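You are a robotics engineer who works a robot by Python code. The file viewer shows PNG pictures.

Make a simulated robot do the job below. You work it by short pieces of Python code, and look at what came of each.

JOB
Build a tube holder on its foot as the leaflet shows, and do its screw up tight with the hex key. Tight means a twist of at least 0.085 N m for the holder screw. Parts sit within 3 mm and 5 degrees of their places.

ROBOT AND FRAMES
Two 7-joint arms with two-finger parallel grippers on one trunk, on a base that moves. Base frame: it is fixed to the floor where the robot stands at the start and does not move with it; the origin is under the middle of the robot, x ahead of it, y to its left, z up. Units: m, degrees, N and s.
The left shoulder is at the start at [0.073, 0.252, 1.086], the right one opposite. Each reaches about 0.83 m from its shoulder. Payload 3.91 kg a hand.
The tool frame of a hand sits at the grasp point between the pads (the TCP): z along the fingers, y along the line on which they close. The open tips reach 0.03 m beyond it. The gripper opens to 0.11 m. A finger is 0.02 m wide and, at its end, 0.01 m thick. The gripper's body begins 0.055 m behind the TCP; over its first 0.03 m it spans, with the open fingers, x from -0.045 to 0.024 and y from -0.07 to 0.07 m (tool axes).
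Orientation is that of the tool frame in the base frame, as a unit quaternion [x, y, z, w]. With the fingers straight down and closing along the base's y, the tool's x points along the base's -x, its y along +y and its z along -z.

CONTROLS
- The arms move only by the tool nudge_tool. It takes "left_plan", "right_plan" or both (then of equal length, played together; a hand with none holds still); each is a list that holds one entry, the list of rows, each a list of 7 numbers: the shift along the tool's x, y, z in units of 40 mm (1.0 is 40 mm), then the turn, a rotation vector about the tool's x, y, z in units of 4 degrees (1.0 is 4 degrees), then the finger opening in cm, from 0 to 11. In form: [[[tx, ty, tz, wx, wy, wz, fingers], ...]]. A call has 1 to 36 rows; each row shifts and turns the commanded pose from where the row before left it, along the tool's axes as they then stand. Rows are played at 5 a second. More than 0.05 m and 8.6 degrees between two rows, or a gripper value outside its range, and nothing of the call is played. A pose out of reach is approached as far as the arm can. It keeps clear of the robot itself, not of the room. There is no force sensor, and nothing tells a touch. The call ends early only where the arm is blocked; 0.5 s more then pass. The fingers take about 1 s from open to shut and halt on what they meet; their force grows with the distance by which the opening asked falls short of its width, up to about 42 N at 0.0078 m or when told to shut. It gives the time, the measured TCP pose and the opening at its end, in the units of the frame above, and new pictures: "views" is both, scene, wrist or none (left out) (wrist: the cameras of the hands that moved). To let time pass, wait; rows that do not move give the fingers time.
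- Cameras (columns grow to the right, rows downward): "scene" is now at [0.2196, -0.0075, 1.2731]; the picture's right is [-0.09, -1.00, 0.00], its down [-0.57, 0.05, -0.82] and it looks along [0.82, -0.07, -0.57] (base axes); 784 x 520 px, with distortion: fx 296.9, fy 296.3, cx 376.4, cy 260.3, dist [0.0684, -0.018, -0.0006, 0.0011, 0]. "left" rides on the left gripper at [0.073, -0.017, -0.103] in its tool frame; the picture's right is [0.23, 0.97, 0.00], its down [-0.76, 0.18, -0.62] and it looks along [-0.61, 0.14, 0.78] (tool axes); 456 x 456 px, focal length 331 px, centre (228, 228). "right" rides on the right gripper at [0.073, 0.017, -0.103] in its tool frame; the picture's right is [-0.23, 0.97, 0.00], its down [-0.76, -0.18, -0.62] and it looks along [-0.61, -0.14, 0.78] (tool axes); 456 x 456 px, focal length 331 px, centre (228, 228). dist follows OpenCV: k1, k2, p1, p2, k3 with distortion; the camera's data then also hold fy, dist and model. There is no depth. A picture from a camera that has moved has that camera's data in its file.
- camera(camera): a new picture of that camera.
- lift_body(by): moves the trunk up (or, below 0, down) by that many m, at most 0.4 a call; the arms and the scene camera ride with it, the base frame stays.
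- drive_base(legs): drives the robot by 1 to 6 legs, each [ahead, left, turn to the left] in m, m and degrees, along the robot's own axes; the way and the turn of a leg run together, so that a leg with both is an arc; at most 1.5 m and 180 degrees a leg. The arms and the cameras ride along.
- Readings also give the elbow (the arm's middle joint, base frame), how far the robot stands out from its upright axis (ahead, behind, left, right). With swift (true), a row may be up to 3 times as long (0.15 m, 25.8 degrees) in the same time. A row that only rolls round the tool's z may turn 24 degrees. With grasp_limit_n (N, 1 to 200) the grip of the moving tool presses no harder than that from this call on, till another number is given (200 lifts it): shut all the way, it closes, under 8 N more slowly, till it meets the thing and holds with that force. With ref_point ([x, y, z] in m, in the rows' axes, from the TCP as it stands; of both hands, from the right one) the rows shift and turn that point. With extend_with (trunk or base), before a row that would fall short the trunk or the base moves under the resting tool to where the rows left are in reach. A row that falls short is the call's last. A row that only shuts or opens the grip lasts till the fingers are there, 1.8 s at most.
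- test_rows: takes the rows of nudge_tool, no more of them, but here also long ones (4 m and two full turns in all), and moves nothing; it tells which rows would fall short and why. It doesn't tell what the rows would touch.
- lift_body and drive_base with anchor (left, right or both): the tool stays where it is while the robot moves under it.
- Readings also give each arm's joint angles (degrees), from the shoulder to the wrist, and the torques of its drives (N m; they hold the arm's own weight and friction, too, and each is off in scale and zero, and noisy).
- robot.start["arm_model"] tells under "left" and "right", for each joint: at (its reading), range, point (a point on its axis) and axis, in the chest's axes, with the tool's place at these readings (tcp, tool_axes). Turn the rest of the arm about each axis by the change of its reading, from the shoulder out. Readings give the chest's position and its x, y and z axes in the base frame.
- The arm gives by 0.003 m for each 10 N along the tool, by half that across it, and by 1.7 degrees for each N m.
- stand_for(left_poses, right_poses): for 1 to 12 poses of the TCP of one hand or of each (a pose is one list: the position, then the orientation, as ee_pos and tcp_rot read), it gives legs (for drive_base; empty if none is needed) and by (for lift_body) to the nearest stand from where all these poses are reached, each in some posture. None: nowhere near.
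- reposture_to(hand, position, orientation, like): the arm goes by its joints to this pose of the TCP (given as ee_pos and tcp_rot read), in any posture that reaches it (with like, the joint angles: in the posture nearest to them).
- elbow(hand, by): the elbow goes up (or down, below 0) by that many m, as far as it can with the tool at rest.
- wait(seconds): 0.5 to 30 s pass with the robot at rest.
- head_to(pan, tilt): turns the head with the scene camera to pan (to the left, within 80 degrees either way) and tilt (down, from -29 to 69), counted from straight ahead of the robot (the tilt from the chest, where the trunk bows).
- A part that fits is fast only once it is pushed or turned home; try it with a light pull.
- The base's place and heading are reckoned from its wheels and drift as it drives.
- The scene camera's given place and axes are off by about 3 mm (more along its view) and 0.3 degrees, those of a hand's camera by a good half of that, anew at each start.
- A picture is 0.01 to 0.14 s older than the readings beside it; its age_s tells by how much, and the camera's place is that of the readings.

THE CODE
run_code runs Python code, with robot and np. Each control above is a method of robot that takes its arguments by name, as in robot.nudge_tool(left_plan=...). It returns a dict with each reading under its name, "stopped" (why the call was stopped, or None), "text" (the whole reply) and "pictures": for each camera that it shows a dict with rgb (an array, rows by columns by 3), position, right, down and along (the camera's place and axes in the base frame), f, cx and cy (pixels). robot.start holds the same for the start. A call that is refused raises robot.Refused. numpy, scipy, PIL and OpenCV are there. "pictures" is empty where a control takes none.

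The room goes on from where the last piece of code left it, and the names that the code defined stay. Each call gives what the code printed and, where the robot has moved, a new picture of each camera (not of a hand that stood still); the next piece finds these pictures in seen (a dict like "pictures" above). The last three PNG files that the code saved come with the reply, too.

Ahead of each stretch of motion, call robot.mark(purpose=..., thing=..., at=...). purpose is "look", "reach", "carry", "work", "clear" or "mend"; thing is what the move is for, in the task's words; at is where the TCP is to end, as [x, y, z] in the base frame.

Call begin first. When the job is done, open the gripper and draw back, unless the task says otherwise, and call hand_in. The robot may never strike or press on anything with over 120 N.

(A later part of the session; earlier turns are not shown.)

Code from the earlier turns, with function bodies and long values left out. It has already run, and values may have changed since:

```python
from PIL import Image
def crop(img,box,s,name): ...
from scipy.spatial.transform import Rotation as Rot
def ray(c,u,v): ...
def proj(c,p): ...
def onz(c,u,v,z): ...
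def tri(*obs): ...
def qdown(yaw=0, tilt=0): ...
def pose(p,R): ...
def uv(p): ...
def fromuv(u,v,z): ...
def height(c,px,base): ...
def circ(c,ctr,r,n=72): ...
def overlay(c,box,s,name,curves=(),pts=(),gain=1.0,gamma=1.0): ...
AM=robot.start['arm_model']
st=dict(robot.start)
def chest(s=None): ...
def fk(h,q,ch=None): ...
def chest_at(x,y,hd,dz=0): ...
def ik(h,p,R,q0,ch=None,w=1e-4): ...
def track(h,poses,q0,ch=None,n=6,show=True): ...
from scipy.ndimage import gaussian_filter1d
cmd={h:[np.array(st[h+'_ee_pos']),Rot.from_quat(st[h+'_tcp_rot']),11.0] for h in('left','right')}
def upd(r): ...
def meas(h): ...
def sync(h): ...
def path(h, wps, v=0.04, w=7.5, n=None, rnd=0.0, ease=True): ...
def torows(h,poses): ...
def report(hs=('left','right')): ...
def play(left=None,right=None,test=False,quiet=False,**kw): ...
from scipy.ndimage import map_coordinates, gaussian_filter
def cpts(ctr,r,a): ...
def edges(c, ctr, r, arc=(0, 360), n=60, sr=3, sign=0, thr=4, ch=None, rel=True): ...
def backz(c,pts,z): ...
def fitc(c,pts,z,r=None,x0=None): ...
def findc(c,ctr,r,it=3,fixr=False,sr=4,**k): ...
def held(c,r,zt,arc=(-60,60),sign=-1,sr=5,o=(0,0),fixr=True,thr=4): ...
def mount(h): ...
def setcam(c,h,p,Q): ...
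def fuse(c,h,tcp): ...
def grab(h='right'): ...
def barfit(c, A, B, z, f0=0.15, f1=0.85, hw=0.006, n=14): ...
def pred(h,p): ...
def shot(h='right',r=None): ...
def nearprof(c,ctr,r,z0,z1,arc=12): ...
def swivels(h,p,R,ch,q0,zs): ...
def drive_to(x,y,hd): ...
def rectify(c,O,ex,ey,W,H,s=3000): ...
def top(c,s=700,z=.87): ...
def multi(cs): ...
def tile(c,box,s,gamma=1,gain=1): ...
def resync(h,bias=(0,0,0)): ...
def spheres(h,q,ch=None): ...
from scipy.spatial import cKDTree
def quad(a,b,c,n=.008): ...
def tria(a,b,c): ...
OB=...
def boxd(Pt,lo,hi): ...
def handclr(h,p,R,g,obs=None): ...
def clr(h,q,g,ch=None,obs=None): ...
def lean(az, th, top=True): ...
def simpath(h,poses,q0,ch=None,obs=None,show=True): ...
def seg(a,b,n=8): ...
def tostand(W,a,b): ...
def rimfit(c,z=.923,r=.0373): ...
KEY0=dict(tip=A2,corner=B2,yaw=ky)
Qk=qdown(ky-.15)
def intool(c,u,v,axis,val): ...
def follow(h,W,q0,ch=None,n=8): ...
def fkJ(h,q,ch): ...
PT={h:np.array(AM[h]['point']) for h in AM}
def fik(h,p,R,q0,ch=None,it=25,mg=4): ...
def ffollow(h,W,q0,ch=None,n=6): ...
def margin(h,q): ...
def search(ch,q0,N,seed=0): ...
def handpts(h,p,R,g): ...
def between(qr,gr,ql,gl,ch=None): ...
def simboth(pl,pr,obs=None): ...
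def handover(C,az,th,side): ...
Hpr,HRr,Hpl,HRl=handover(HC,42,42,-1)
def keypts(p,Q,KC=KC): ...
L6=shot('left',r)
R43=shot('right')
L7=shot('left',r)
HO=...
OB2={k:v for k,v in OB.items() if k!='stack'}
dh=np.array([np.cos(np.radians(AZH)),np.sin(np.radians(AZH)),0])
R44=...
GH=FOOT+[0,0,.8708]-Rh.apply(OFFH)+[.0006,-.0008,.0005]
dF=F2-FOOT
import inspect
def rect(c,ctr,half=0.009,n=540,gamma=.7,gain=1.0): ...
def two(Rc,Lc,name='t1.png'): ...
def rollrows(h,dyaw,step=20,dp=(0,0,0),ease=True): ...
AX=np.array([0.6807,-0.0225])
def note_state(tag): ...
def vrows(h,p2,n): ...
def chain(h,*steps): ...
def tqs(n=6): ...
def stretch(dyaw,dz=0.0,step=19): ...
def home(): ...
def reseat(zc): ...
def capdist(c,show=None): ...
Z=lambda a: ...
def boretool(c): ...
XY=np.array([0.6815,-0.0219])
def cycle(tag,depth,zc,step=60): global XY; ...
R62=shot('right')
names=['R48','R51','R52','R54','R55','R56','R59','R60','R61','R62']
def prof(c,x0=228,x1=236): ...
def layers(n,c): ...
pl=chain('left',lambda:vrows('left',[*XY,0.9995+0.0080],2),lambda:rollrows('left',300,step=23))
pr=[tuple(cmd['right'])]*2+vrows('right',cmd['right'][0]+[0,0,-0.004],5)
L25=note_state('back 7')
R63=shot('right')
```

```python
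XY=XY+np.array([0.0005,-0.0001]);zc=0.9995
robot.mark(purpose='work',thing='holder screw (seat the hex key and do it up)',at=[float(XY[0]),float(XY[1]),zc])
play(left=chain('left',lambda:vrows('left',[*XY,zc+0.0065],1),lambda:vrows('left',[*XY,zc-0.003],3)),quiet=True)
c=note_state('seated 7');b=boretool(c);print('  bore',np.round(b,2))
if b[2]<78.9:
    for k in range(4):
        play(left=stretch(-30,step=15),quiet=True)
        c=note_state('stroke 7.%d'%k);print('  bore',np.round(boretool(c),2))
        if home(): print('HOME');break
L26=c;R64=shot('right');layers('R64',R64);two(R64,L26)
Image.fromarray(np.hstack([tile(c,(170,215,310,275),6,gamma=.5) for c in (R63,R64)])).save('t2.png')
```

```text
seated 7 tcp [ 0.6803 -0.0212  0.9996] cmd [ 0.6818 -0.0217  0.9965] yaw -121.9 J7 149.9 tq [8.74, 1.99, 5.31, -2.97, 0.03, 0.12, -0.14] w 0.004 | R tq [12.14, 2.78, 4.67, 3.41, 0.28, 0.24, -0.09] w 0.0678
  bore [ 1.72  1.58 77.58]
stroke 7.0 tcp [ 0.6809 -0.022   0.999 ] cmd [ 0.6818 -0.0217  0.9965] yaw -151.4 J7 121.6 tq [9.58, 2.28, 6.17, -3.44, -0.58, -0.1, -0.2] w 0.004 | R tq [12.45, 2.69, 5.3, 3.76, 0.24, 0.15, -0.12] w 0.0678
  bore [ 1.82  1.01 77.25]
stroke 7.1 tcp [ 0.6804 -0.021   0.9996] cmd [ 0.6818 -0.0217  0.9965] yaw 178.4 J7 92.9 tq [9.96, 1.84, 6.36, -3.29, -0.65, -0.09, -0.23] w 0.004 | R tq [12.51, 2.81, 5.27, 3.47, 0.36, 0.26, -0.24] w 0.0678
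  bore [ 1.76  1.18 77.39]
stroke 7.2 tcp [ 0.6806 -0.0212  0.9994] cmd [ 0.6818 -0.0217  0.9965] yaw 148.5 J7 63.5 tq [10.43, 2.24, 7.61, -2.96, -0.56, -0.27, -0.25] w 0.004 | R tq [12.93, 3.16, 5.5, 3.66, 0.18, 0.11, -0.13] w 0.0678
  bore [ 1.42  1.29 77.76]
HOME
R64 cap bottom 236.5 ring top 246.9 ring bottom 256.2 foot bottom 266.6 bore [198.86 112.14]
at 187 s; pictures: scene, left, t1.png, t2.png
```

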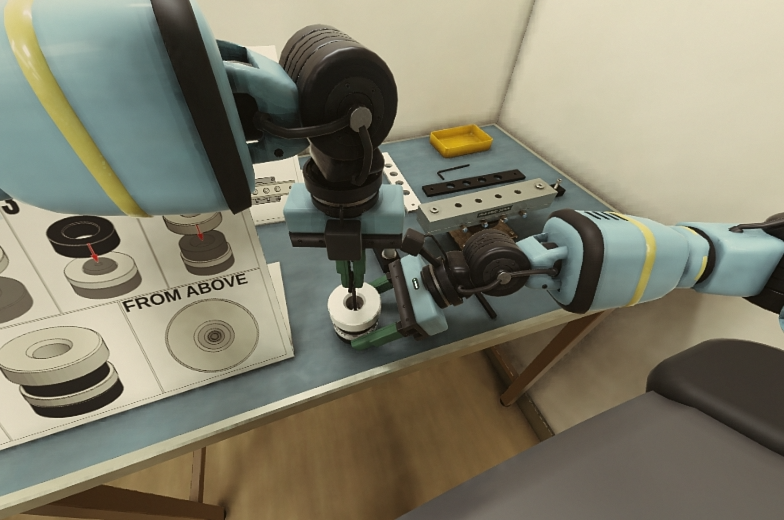

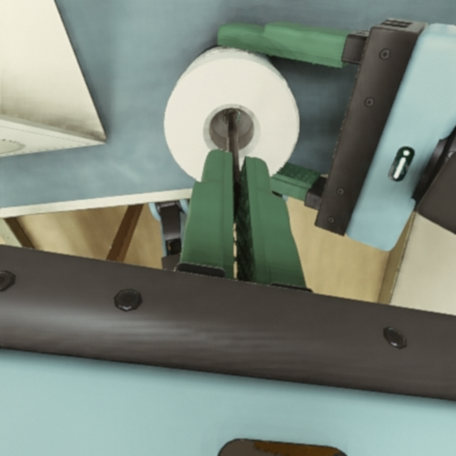

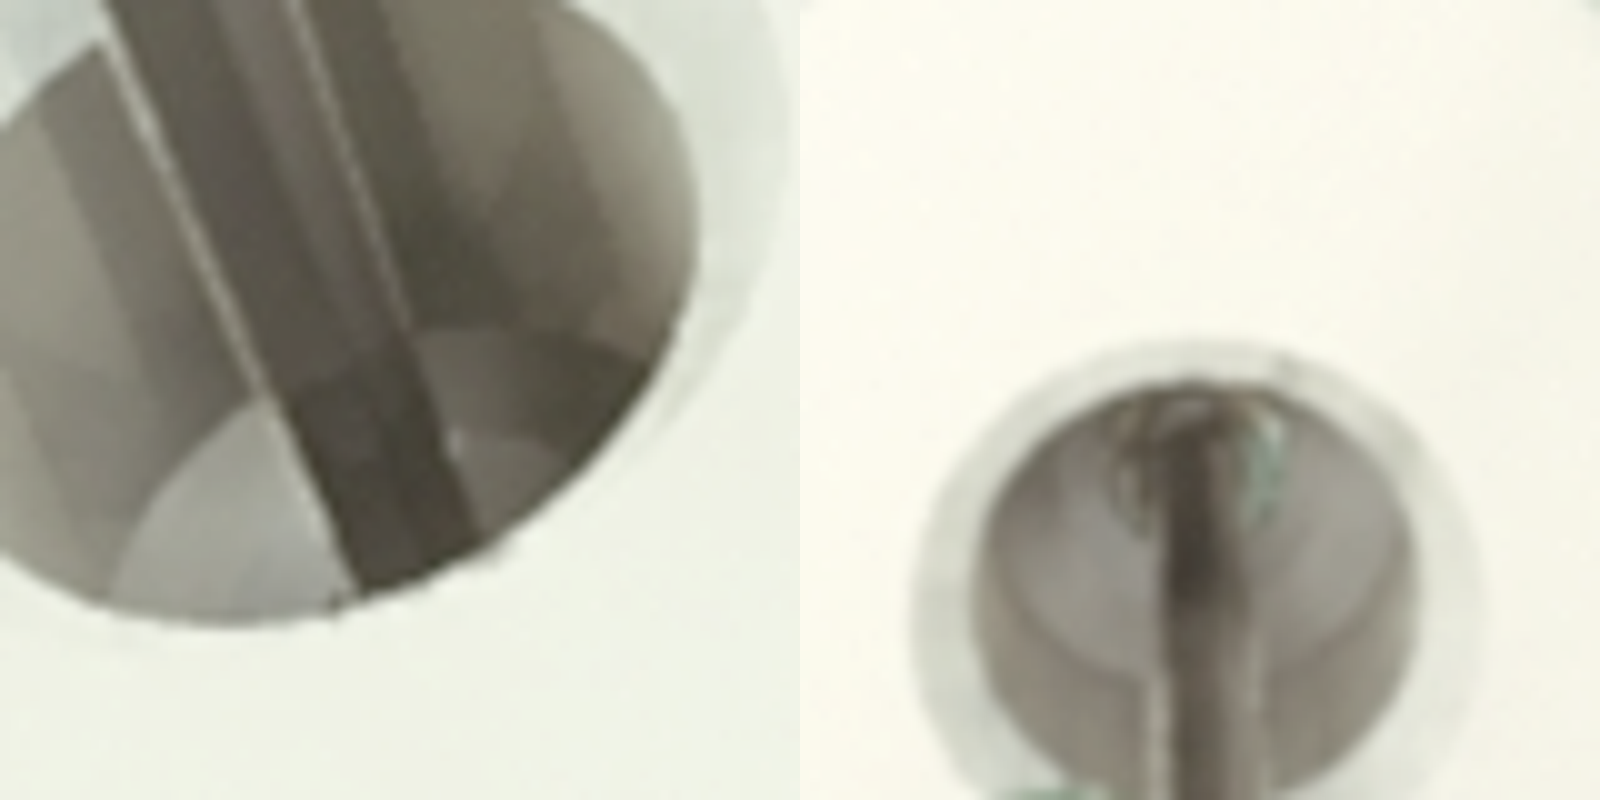

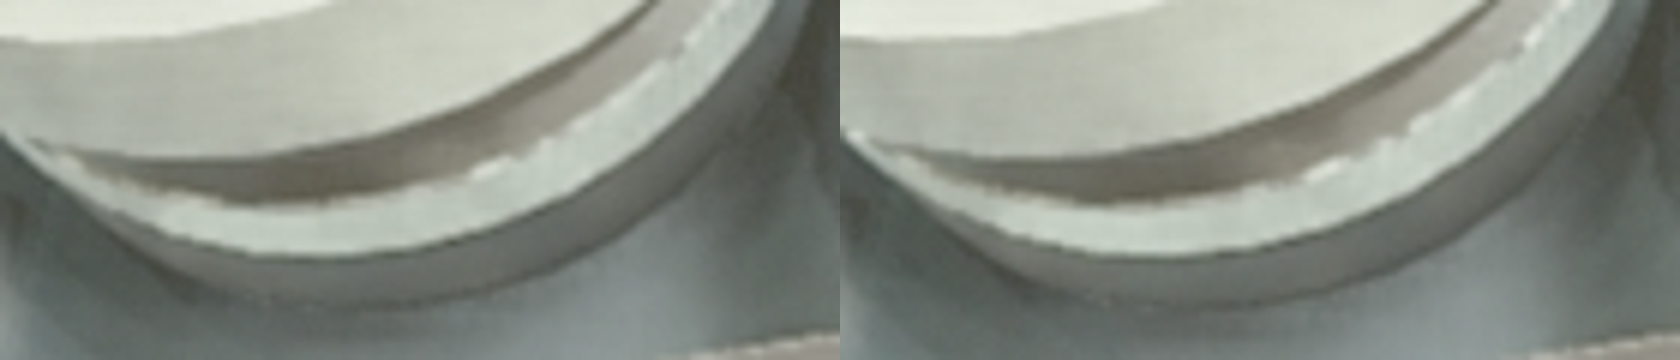

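```python
robot.mark(purpose='work',thing='holder screw (do it up tight)',at=[float(x) for x in cmd['left'][0]])
for k in range(2):
    play(left=stretch(-25,step=12.5),quiet=True)
    c=note_state('stroke 7.%d'%(k+3));print('  bore',np.round(boretool(c),2))
    if st['left_joint torques'][6]<-0.36 or st['left_gripper_width']>0.0046: break
L27=c;R65=shot('right');layers('R65',R65);two(R65,L27)
Image.fromarray(np.hstack([tile(c,(170,215,310,275),6,gamma=.5) for c in (R64,R65)])).save('t2.png')
```

```text
stroke 7.3 tcp [ 0.6812 -0.0212  1.0002] cmd [ 0.6818 -0.0217  0.9965] yaw 123.5 J7 39.0 tq [10.45, 2.24, 7.79, -2.83, -0.56, -0.3, -0.31] w 0.004 | R tq [12.76, 3.39, 5.3, 3.28, 0.28, 0.12, -0.18] w 0.0678
  bore [ 1.37  1.81 77.68]
stroke 7.4 tcp [ 0.6815 -0.0206  0.9996] cmd [ 0.6818 -0.0217  0.9965] yaw 98.8 J7 14.5 tq [10.45, 1.15, 6.7, -2.62, -0.48, -0.51, -0.35] w 0.004 | R tq [13.17, 2.73, 5.34, 3.39, 0.21, 0.16, -0.21] w 0.0678
  bore [ 1.43  1.86 77.67]
R65 cap bottom 236.7 ring top 246.9 ring bottom 256.2 foot bottom 266.5 bore [198.91 112.26]
at 188 s; pictures: scene, left, t1.png, t2.png
```

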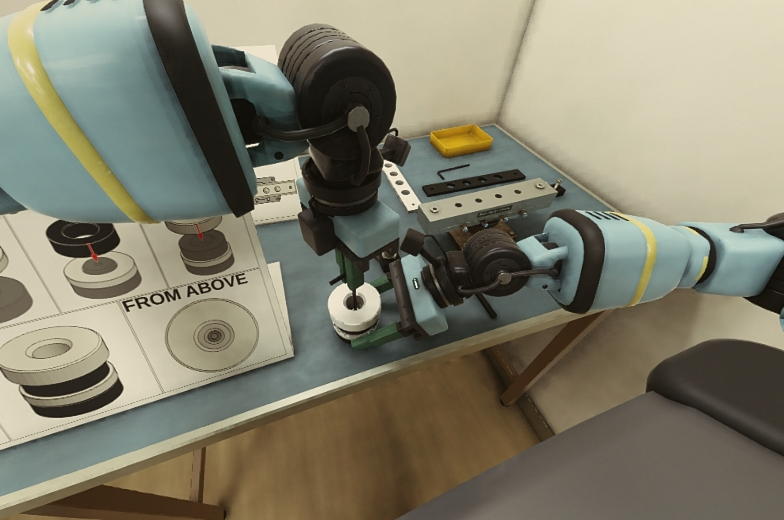

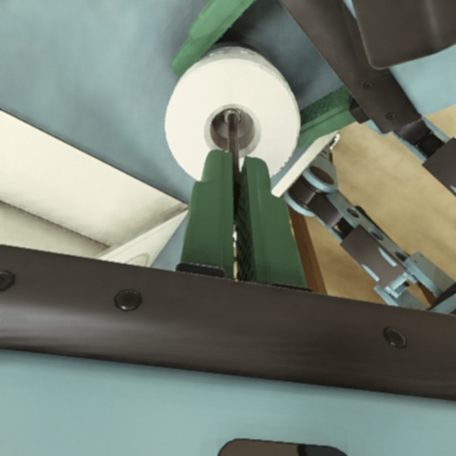

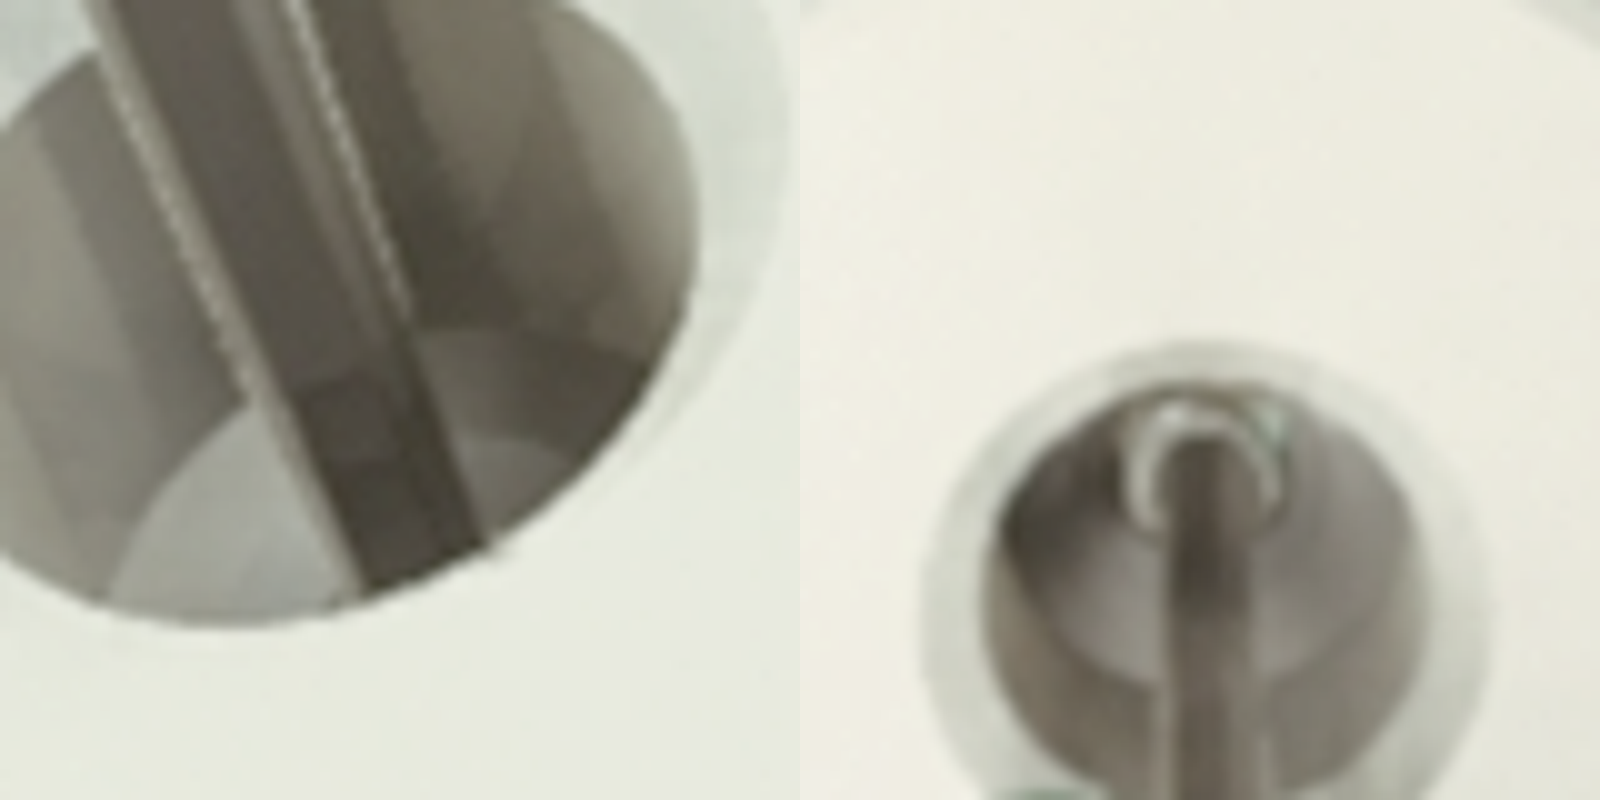

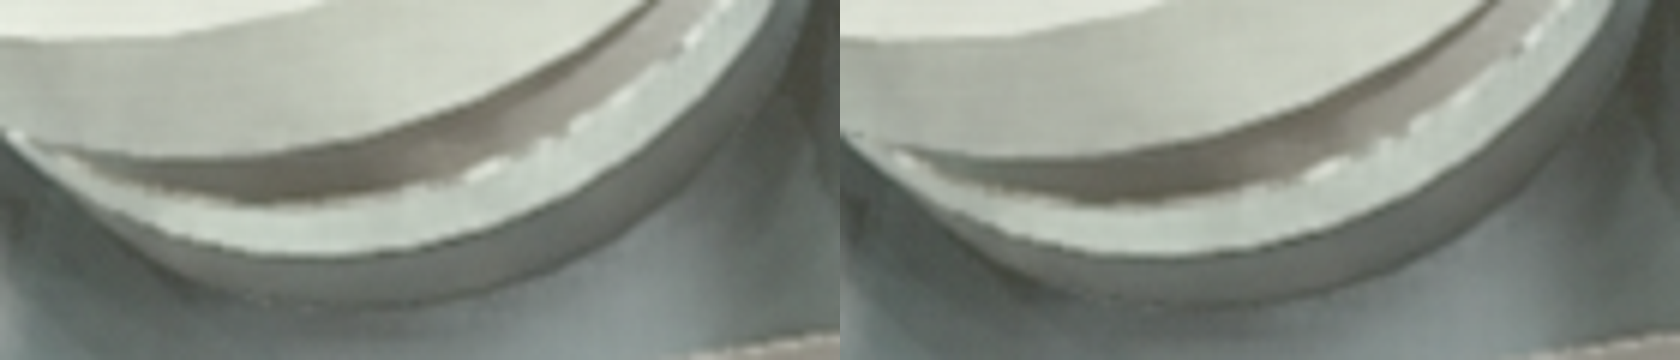

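```python
for k,v in HO.items():
    print(k,np.round(v[0],4),np.round(v[1].as_matrix(),3).tolist(),v[2:] )
print('Hpr',Hpr,'Hpl',Hpl,'dh',dh,'GH',GH,'dF',dF,'KEY0',KEY0,'Qk',Qk.as_matrix().round(3).tolist())
print(list(OB.keys()),list(OB2.keys()))
```

```text
right [ 0.629  -0.0772  1.1038] [[-0.552, -0.669, 0.497], [-0.497, 0.743, 0.448], [-0.669, -0.0, -0.743]] []
left [ 0.6768 -0.0308  1.1261] [[0.669, -0.497, -0.552], [-0.743, -0.448, -0.497], [0.0, 0.743, -0.669]] []
rmeas [ 0.628  -0.0752  1.1035] [[-0.556, -0.667, 0.496], [-0.495, 0.745, 0.447], [-0.668, 0.003, -0.744]] ()
lmeas [ 0.6769 -0.032   1.1255] [[0.67, -0.492, -0.556], [-0.743, -0.449, -0.496], [-0.006, 0.745, -0.667]] ()
Hpr [ 0.629  -0.0772  1.1038] Hpl [ 0.678  -0.0331  1.126 ] dh [0.3746 0.9272 0.    ] GH [ 0.6952 -0.0153  0.887 ] dF [-0.0222 -0.025   0.    ] KEY0 {'tip': array([ 0.5898, -0.4723,  0.8625]), 'corner': array([ 0.6165, -0.5591,  0.8625]), 'yaw': np.float64(-72.89055919297522)} Qk [[-0.292, 0.957, 0.0], [0.957, 0.292, 0.0], [0.0, 0.0, -1.0]]
['card1', 'brace', 'card2', 'nozz', 'pick', 'stack', 'table'] ['card1', 'brace', 'card2', 'nozz', 'pick', 'table', 'rails', 'strip']
at 188 s; pictures: none, as the robot has not moved
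```

```python
p,R,g=cmd['left'];R2=Rot.from_euler('z',3,degrees=True)*R
pl=[(p+[0,0,0.002],R2,0),(p+[0,0,0.006],R2,0),(p+[0,0,0.014],R2,0),(p+[0,0,0.028],R2,0),(p+[0,0,0.044],R2,0),(p+[0,0,0.056],R2,0),(p+[0,0,0.062],R2,0),(p+[0,0,0.062],R2,0)]
q,Q,g=cmd['right']
pr=[(q,Q,0)]*3+[(q+[0,0,.002],Q,0),(q+[0,0,.004],Q,0),(q+[0,0,.004],Q,8.8),(q+[0,0,.004],Q,8.8),(q+[0,0,.004],Q,8.8)]
robot.mark(purpose='clear',thing='hex key out of the holder screw; let go of the tube holder',at=[float(x) for x in pl[-1][0]])
r=play(left=pl,right=pr,views='wrist')
L28=shot('left',r);R66=shot('right',r);layers('R66',R66)
a=tile(R66,(150,60,260,170),7,gamma=.6); b=tile(L28,(180,30,290,140),7,gamma=.7)
Image.fromarray(np.hstack([a,b])).save('t1.png')
```

```text
left p [ 0.6811 -0.0225  1.0577] dp mm [-0.7 -0.8 -0.8] dR deg [ 0.25 -0.06 -0.13] w 0.004 q [138.4, -1.4, -86.8, 82.9, -71.5, 95.0, 14.9] elbow [0.6744, 0.2862, 1.2116] v 0.426 tq [12.83, 2.77, 9.59, -3.32, -0.07, 0.08, -0.16]
right p [ 0.6737 -0.0396  0.8871] dp mm [0.7 0.7 0.1] dR deg [ 0.06 -0.09  0.12] w 0.0875 q [93.5, 61.4, -83.9, 126.2, -87.1, 26.0, -26.3] elbow [0.4192, -0.43, 1.0266] v -0.328 tq [16.05, 2.52, 7.73, 3.53, 0.34, -0.95, -0.06]
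clock 190.3 base [0.2569, 0.1289, -8.5] out [0.5, 0.302, 0.308, 0.596] chest [0.3149, 0.1203, 1.1139] stopped None
R66 cap bottom 240.1 ring top 249.2 ring bottom 258.5 foot bottom 268.2 bore [200.   116.46]
at 190 s; pictures: scene, right, left, t1.png
```

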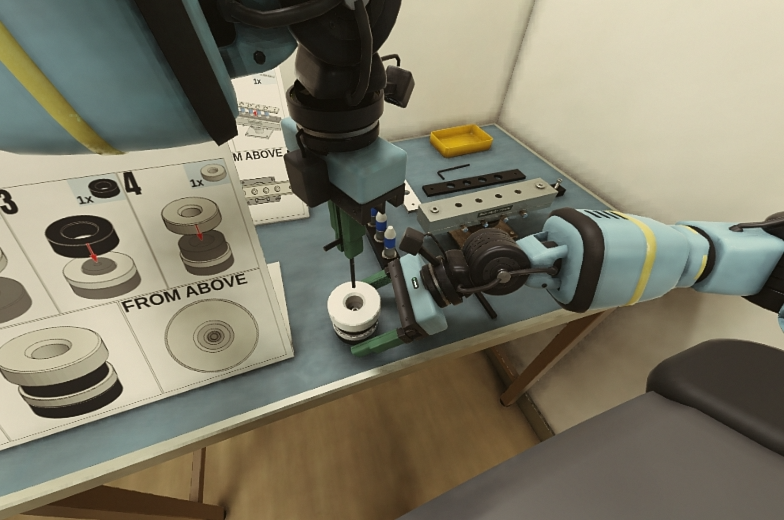

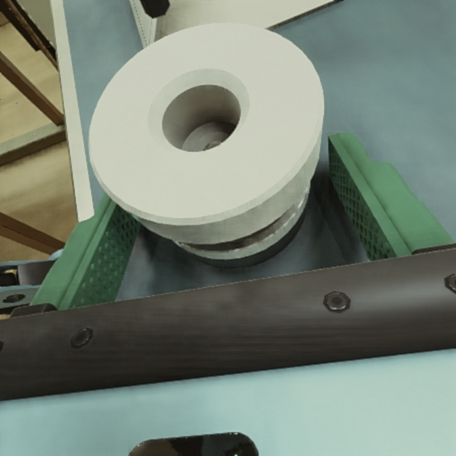

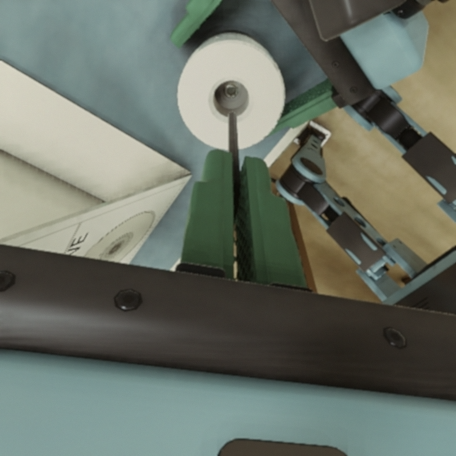

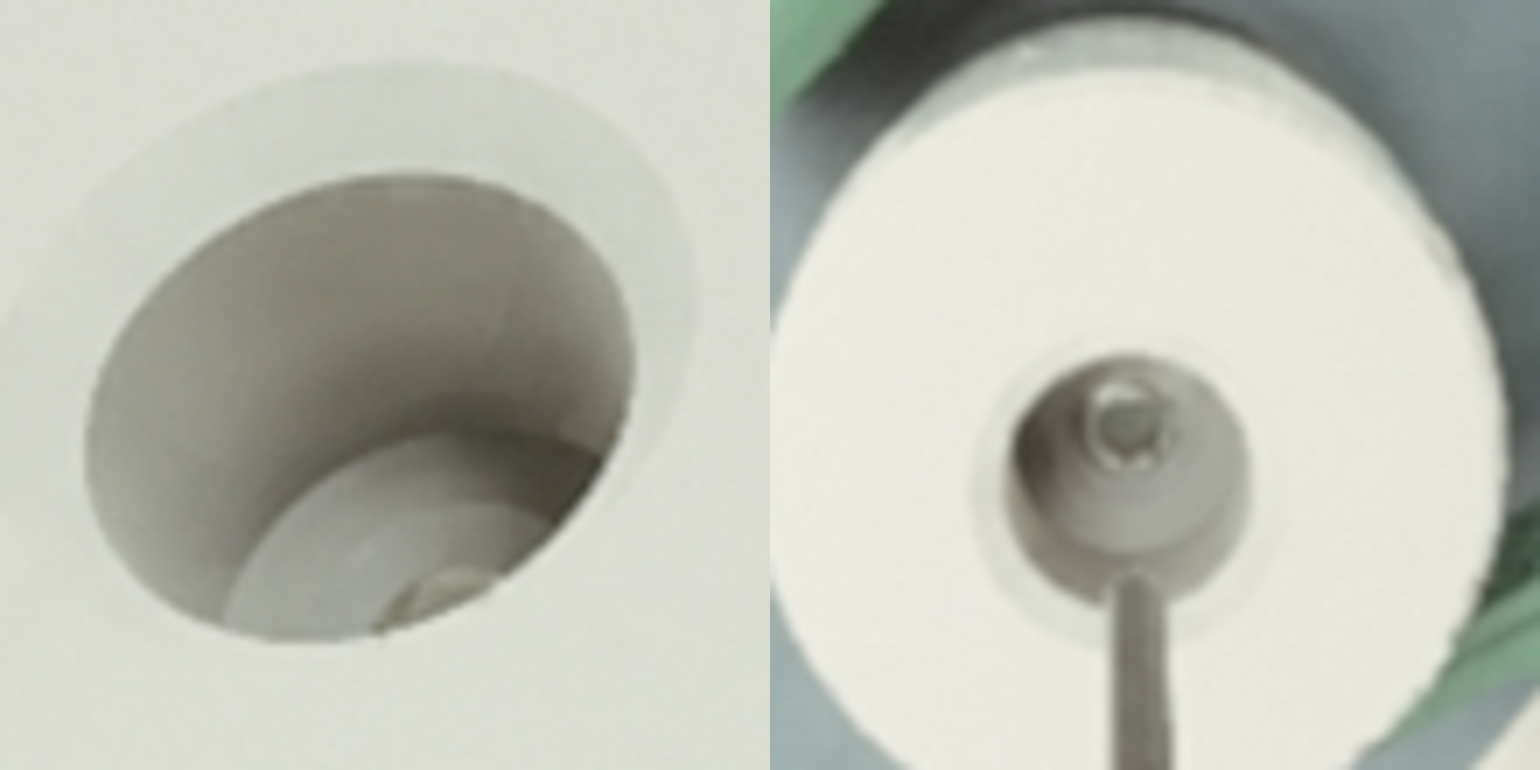

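```python
OB['stack']=OB['stack']+np.array([0.6805-0.7025,-0.0230-0.0038,0])
HRp,HRR=HO['right'][:2];HLp,HLR=HO['left'][:2]
zl=HLR.apply([0,0,1])
q,Q,g=cmd['right']
mid=qdown(56,52)*Rot.from_euler('z',90,degrees=True)
pr=path('right',[(q-.03*dh+[0,0,.008],Q,8.8),(q-.07*dh+[0,0,.04],Q,8.8),(fromuv(.645,-.02,1.02),mid,5),(HRp,HRR,3.0)],v=.03,w=8.0,rnd=.8)
N=len(pr)
pl=path('left',[(cmd['left'][0]+[0.008,0.012,.06],None,0),(HLp-0.07*zl,HLR,0)],v=.03,w=7,rnd=.8,n=min(N,18))
print(N,len(pl))
simboth(pl,pr,OB)
def lkey(p,R): return p+R.apply([[0,0,s] for s in np.linspace(.01,.102,20)]+[[-s,0,.0085] for s in np.linspace(.005,.033,6)])
print('key-right hand',np.round([cKDTree(handpts('right',*pr[i])).query(lkey(*pl[min(i,len(pl)-1)][:2]))[0].min() for i in range(N)],3))
play(left=pl,right=pr,test=True);
```

```text
25 18
Traceback (most recent call last):
  File "code139", line 10, in <module>
    simboth(pl,pr,OB)
    ~~~~~~~^^^^^^^^^^
  File "code92", line 16, in simboth
    if pl: x=pl[min(i,len(pl)-1)];ql,e=fik('left',x[0],x[1],ql,mg=2);gl=x[2];em=max(em,e)
                                       ~~~^^^^^^^^^^^^^^^^^^^^^^^^^^
  File "code91", line 16, in fik
    a,B,pts,J=fkJ(h,q,ch);e=np.r_[p-a,.2*cv2.Rodrigues(Rm@B.T)[0].ravel()]
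              ~~~^^^^^^^^
  File "code91", line 6, in fkJ
    a=AX[h][i];p=PT[h][i];pts[i]=R@p+t;axs[i]=R@a
      ~~^^^
IndexError: only integers, slices (`:`), ellipsis (`...`), numpy.newaxis (`None`) and integer or boolean arrays are valid indices
at 190 s; pictures: none, as the robot has not moved
```

```python
BORE=AX.copy()
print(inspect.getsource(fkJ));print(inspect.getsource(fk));print(type(PT['left']),np.round(PT['left'],3))
m=robot.start['arm_model']['left'];print(type(m), m.keys() if isinstance(m,dict) else m[0]);print(str(m)[:700])
```

```text
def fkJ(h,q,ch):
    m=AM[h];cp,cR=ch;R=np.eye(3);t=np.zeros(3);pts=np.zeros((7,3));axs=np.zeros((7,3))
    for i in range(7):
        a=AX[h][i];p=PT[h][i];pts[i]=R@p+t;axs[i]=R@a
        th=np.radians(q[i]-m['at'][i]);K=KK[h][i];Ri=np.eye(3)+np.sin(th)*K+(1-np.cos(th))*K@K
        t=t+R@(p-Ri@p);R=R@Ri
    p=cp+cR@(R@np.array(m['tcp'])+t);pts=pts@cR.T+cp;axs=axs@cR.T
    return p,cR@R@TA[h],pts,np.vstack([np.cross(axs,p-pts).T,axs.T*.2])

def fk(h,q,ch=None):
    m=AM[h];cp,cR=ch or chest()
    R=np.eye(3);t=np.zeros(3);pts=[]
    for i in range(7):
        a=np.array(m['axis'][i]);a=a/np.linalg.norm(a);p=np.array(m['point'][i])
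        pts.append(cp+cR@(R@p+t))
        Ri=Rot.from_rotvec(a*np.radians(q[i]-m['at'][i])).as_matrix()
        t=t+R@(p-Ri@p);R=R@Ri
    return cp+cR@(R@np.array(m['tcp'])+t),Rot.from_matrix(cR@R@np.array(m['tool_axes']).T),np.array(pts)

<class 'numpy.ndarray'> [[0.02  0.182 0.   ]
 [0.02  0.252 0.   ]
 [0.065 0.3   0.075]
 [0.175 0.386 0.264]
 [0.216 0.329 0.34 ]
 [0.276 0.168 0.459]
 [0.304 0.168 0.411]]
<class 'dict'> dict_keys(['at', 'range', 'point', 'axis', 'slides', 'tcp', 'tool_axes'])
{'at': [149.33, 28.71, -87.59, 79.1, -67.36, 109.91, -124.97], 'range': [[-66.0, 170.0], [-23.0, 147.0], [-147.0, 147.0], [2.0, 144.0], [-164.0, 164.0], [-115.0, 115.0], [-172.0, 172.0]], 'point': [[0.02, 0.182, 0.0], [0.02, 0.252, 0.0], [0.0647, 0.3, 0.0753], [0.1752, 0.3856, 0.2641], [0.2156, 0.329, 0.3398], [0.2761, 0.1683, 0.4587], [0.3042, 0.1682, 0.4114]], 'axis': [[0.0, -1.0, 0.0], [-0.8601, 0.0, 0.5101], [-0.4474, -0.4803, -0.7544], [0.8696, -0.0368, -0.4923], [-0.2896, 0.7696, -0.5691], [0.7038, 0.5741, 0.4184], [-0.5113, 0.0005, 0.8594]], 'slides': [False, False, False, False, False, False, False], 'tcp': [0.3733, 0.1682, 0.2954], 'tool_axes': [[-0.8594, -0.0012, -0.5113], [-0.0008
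at 190 s; pictures: none, as the robot has not moved
```

```python
AX={h:np.array(AM[h]['axis'])/np.linalg.norm(AM[h]['axis'],axis=1)[:,None] for h in('left','right')}
simboth(pl,pr,OB)
def lkey(p,R): return p+R.apply([[0,0,s] for s in np.linspace(.01,.102,20)]+[[-s,0,.0085] for s in np.linspace(.005,.033,6)])
print('key-right hand',np.round([cKDTree(handpts('right',*pr[i])).query(lkey(*pl[min(i,len(pl)-1)][:2]))[0].min() for i in range(N)],3))
print('hand-stack',np.round([cKDTree(handpts('right',*pr[i])).query(OB['stack'])[0].min() for i in range(N)],3))
play(left=pl,right=pr,test=True);
```

```text
err 0.0003 margin 5 L [130.  11. -71.  69. -43.  91.  31.] R [ 122.   60.  -58.  139.  -86.   75. -147.] between [0.048 0.107] R elbow v -0.389 {'l:card1': 0.044, 'r:pick': 0.044, 'r:stack': 0.0, 'r:table': 0.0}
key-right hand [0.066 0.095 0.109 0.114 0.111 0.107 0.102 0.096 0.091 0.088 0.086 0.085
 0.086 0.084 0.079 0.073 0.064 0.056 0.048 0.042 0.038 0.036 0.029 0.025
 0.024]
hand-stack [0.01  0.015 0.029 0.034 0.04  0.047 0.056 0.065 0.074 0.082 0.091 0.099
 0.107 0.112 0.114 0.114 0.115 0.117 0.12  0.124 0.129 0.136 0.143 0.148
 0.15 ]
25 rows: every row is in reach
at 190 s; pictures: scene
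```

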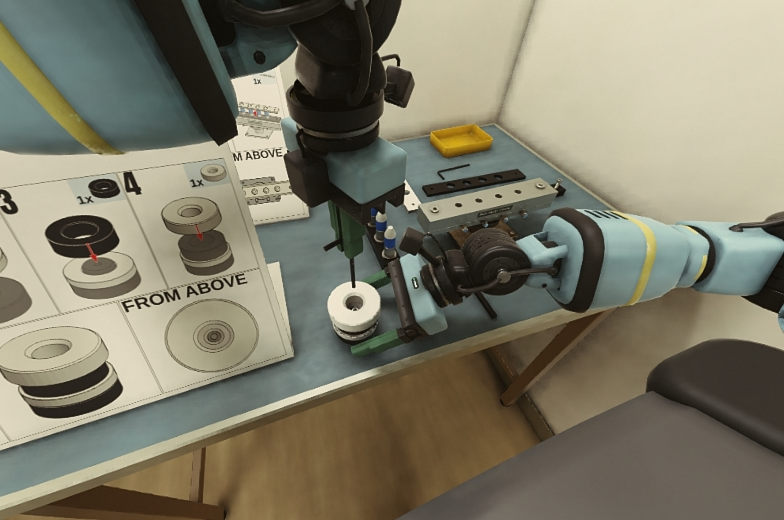

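```python
robot.mark(purpose='reach',thing='hex key (hand it back to the right hand)',at=[float(x) for x in HRp])
r=play(left=pl,right=pr,views='wrist')
L29=shot('left',r);R67=shot('right',r)
```

```text
left p [0.7142 0.0038 1.1726] dp mm [-1.2 -0.2 -0.3] dR deg [-0.11  0.08  0.21] w 0.004 q [129.0, 10.8, -70.1, 70.5, -44.4, 90.2, 32.2] elbow [0.6953, 0.3544, 1.1747] v 0.497 tq [14.88, 0.72, 9.12, -1.63, 0.66, -0.52, -0.12]
right p [ 0.6287 -0.0756  1.1057] dp mm [-0.3  1.6  1.9] dR deg [ 0.1  -0.04 -0.02] w 0.0308 q [118.2, 59.2, -55.6, 139.6, -86.6, 76.0, -146.7] elbow [0.4415, -0.4309, 1.1222] v -0.324 tq [14.54, -0.46, 6.5, -1.63, -0.11, -0.71, -0.05]
clock 195.6 base [0.2568, 0.1289, -8.5] out [0.615, 0.3, 0.364, 0.598] chest [0.314, 0.1195, 1.1168] stopped None
at 196 s; pictures: scene, right, left
```

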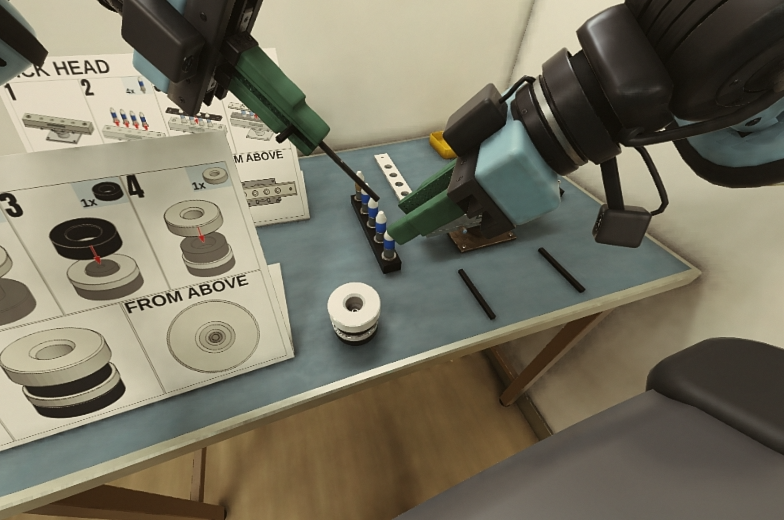

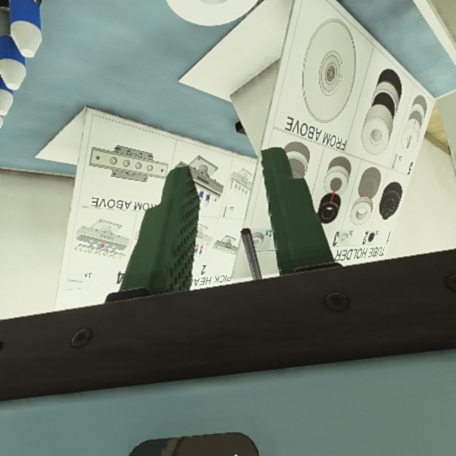

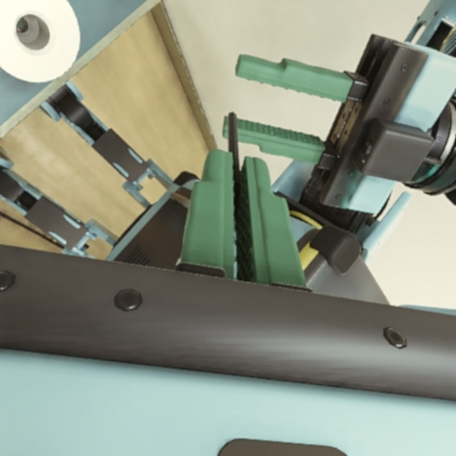

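```python
def keyinright(Lc,Rc):
    pl_,Rl=Lc['tcp'];pr_,Rr=Rc['tcp']
    P=pl_+Rl.apply([[0,0,.0085],[0,0,.101]]);return Rr.inv().apply(P-pr_),P
k,P=keyinright(L29,R67);print(np.round(k*1e3,1),proj(R67,P))
overlay(R67,(200,190,300,290),8,'t1.png',pts=proj(R67,P),gamma=.8)
Image.fromarray(np.hstack([np.array(c['rgb']) for c in (L6,L7,R43,R44)])).save('t2.png')
print('outbound rel',HO['rmeas'][1].inv().apply(HO['lmeas'][0]+HO['lmeas'][1].apply([[0,0,.0085],[0,0,.101]])-HO['rmeas'][0])*1e3)
```

```text
[[-124.     2.8   29.2]
 [ -31.5    2.4   29. ]] [[273.3739 330.5267]
 [246.2974 226.8924]]
outbound rel [[-54.8297  -0.3937  27.1519]
 [ 37.6702  -0.4467  27.0219]]
at 196 s; pictures: t1.png, t2.png
```

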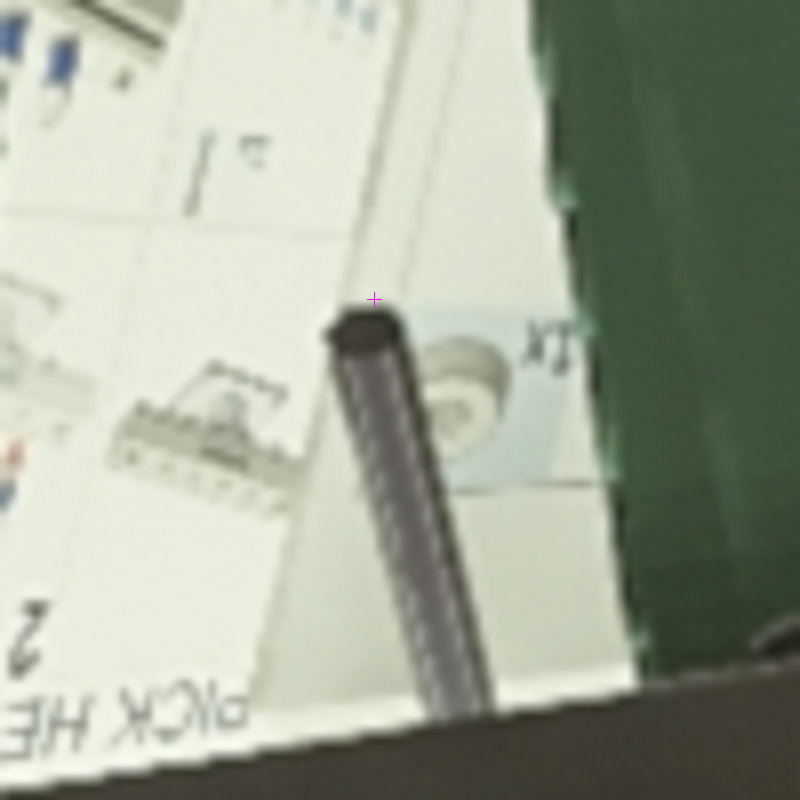

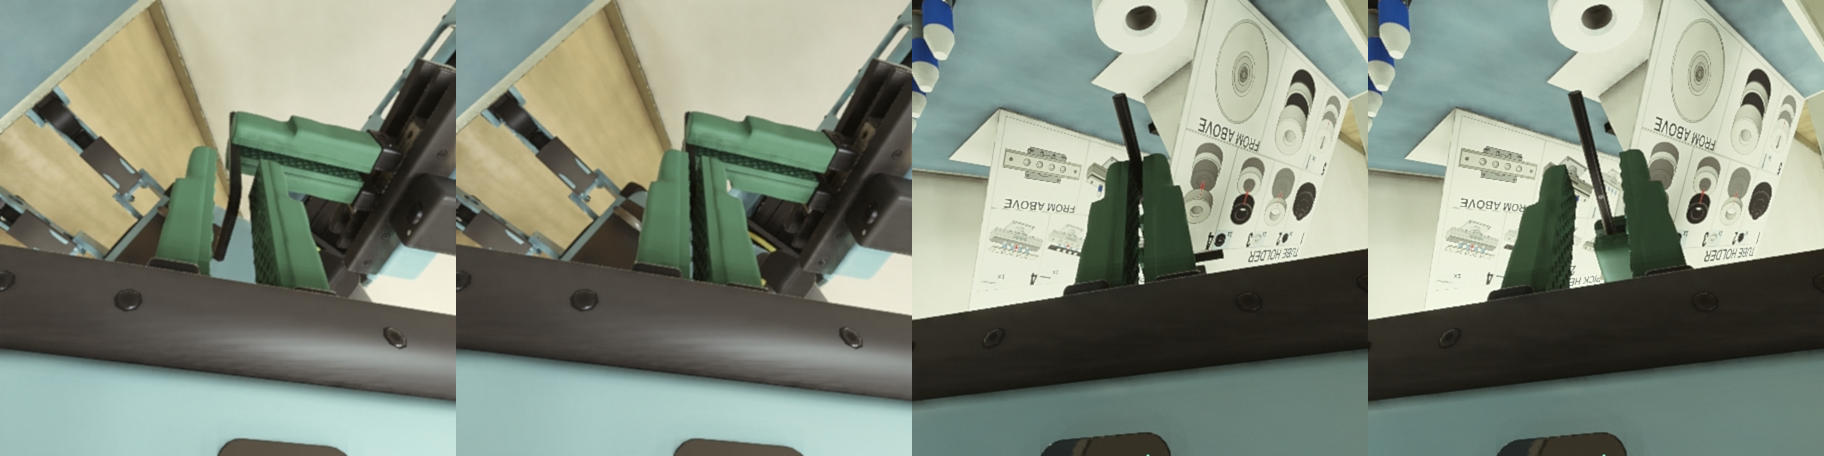

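```python
PL=HLp+HRR.apply([0,-0.0020,-0.0022])
robot.mark(purpose='carry',thing='hex key (into the right hand)',at=[float(x) for x in PL])
r=play(left=path('left',[(PL,HLR,0)],v=.018),views='wrist')
L30=shot('left',r);R68=shot('right')
k,P=keyinright(L30,R68);print(np.round(k*1e3,1),proj(R68,P))
Image.fromarray(np.vstack([np.hstack([tile(c,(190,90,330,230),5,gamma=.8) for c in (L7,L30)]),np.hstack([tile(c,(170,80,310,220),5,gamma=.6) for c in (R44,R68)])])).save('t1.png')
```

```text
left p [ 0.675  -0.034   1.1258] dp mm [-2.  -0.7 -1.9] dR deg [ 0.01 -0.04  0.38] w 0.004 q [126.9, 8.6, -72.2, 78.4, -47.3, 81.5, 36.3] elbow [0.6991, 0.3381, 1.1471] v 0.482 tq [13.95, 1.31, 9.68, -1.43, 0.58, -0.63, -0.12]
clock 197.3 base [0.2568, 0.129, -8.5] out [0.582, 0.303, 0.346, 0.597] chest [0.3168, 0.1195, 1.1087] stopped None
[[-51.8  -0.1  27.6]
 [ 40.7  -0.6  27.4]] [[249.2964 257.6946]
 [201.1274  83.7464]]
at 197 s; pictures: scene, left, t1.png
```

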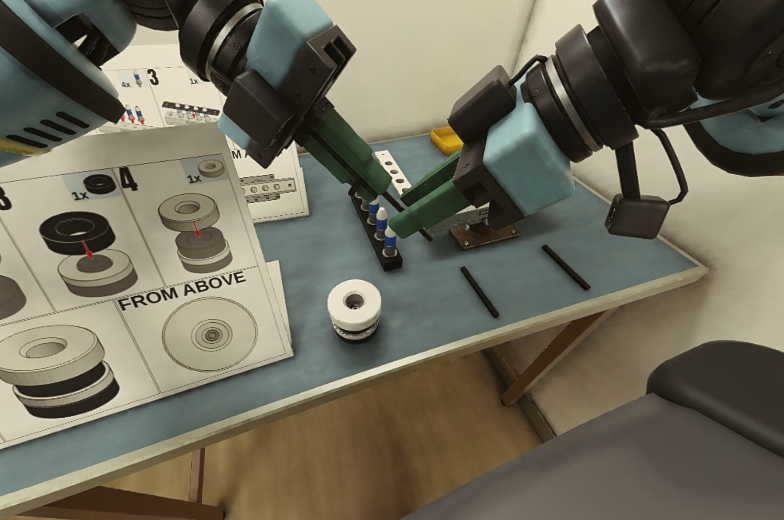

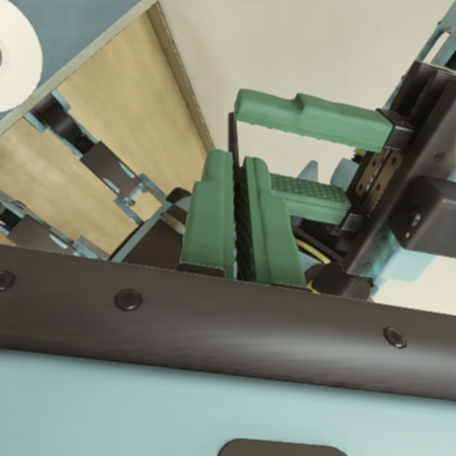

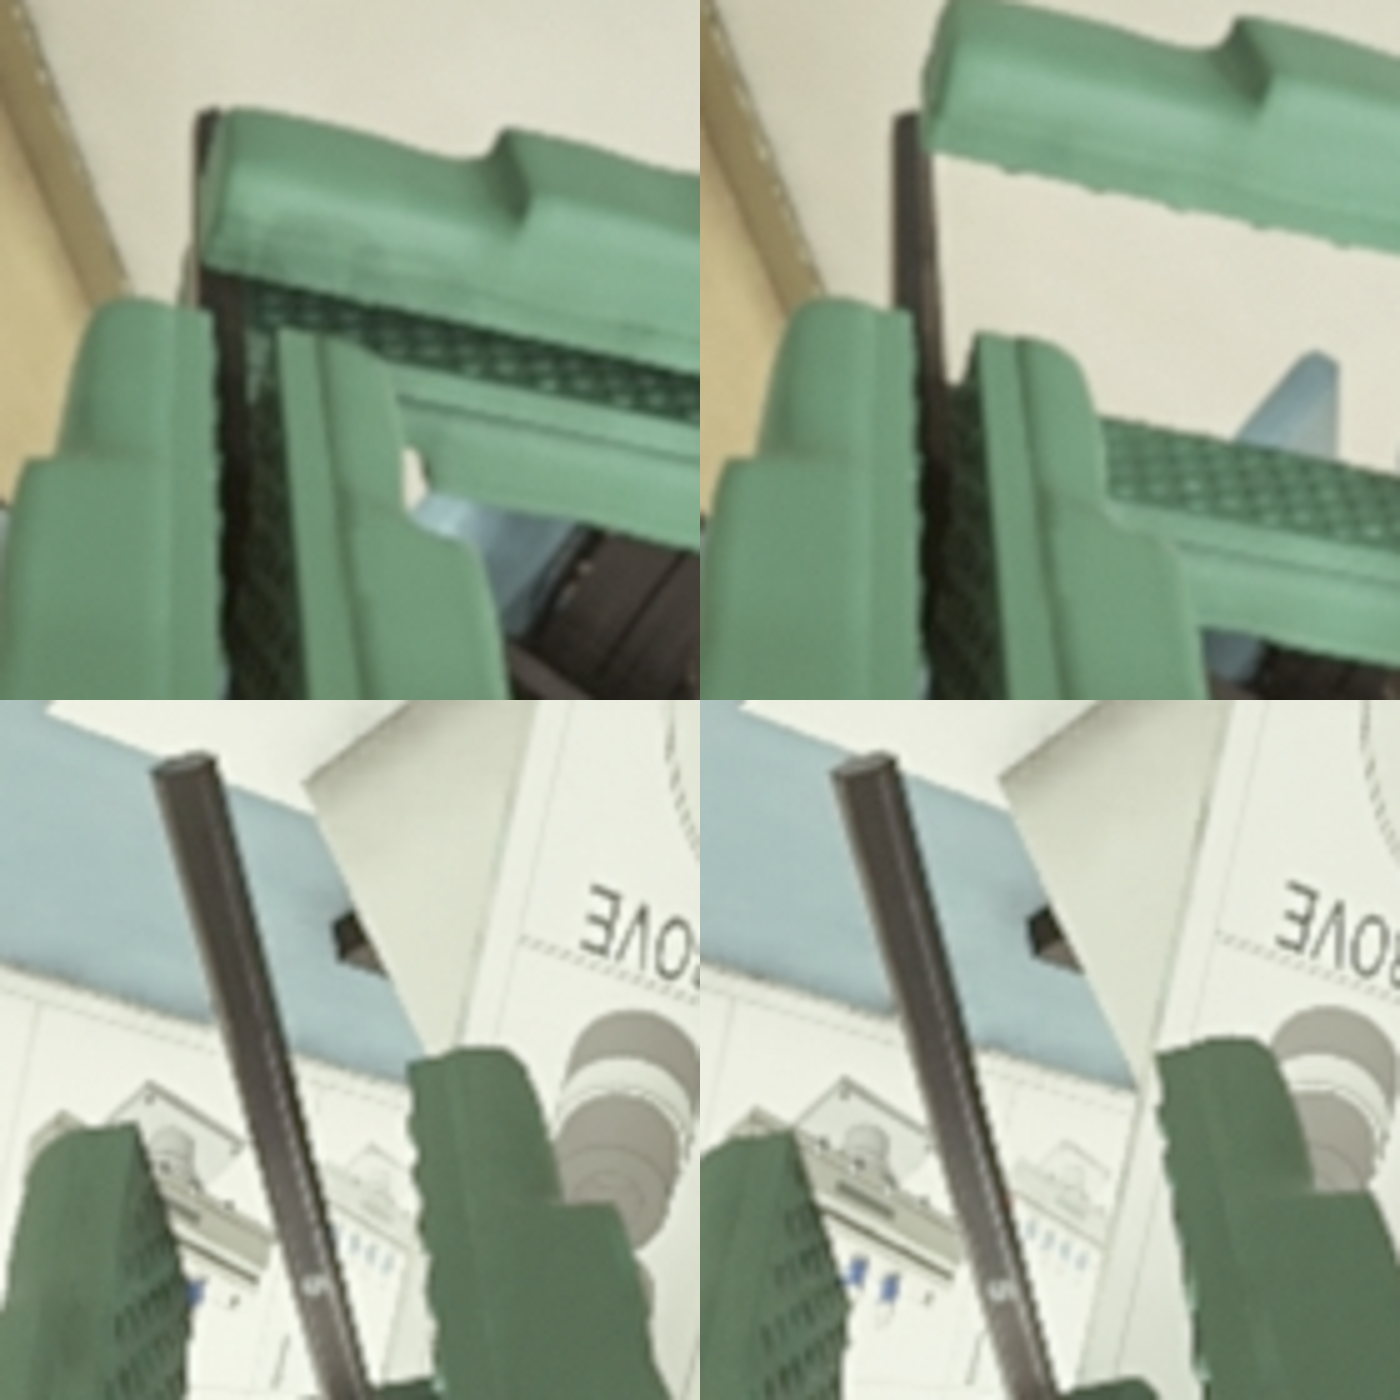

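```python
PL2=PL+HRR.apply([0,0.0010,-0.0010])
robot.mark(purpose='reach',thing='hex key (right hand grips it)',at=[float(x) for x in HRp])
r=play(left=[(PL2,HLR,0)]*3,right=[(HRp,HRR,1.5),(HRp,HRR,0),(HRp,HRR,0)],views='wrist')
L31=shot('left');R69=shot('right')
k,P=keyinright(L31,R69);print(np.round(k*1e3,1),proj(R69,P))
Image.fromarray(np.vstack([np.hstack([tile(c,(190,90,330,230),5,gamma=.8) for c in (L7,L31)]),np.hstack([tile(c,(170,80,310,220),5,gamma=.6) for c in (R43,R69)])])).save('t1.png')
```

```text
left p [ 0.6746 -0.0342  1.1276] dp mm [-1.2 -1.2 -0.8] dR deg [-0.01  0.04  0.2 ] w 0.004 q [127.0, 8.5, -72.2, 78.4, -47.1, 81.7, 36.4] elbow [0.6982, 0.3391, 1.1484] v 0.483 tq [14.16, 1.38, 9.71, -1.82, 0.45, -0.79, -0.13]
right p [ 0.629  -0.0759  1.1058] dp mm [-0.   1.3  2. ] dR deg [0.27 0.14 0.07] w 0.0045 q [120.5, 58.8, -55.1, 138.8, -85.0, 76.8, -146.4] elbow [0.4459, -0.431, 1.1182] v -0.323 tq [15.05, -1.04, 6.61, -1.3, 0.04, -0.9, -0.13]
clock 198.4 base [0.2569, 0.1289, -8.5] out [0.581, 0.303, 0.345, 0.597] chest [0.3169, 0.1195, 1.1087] stopped None
[[-52.4   0.2  25.3]
 [ 40.1  -0.4  25.1]] [[250.1256 261.4038]
 [201.9242  86.9766]]
at 198 s; pictures: scene, right, t1.png
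```

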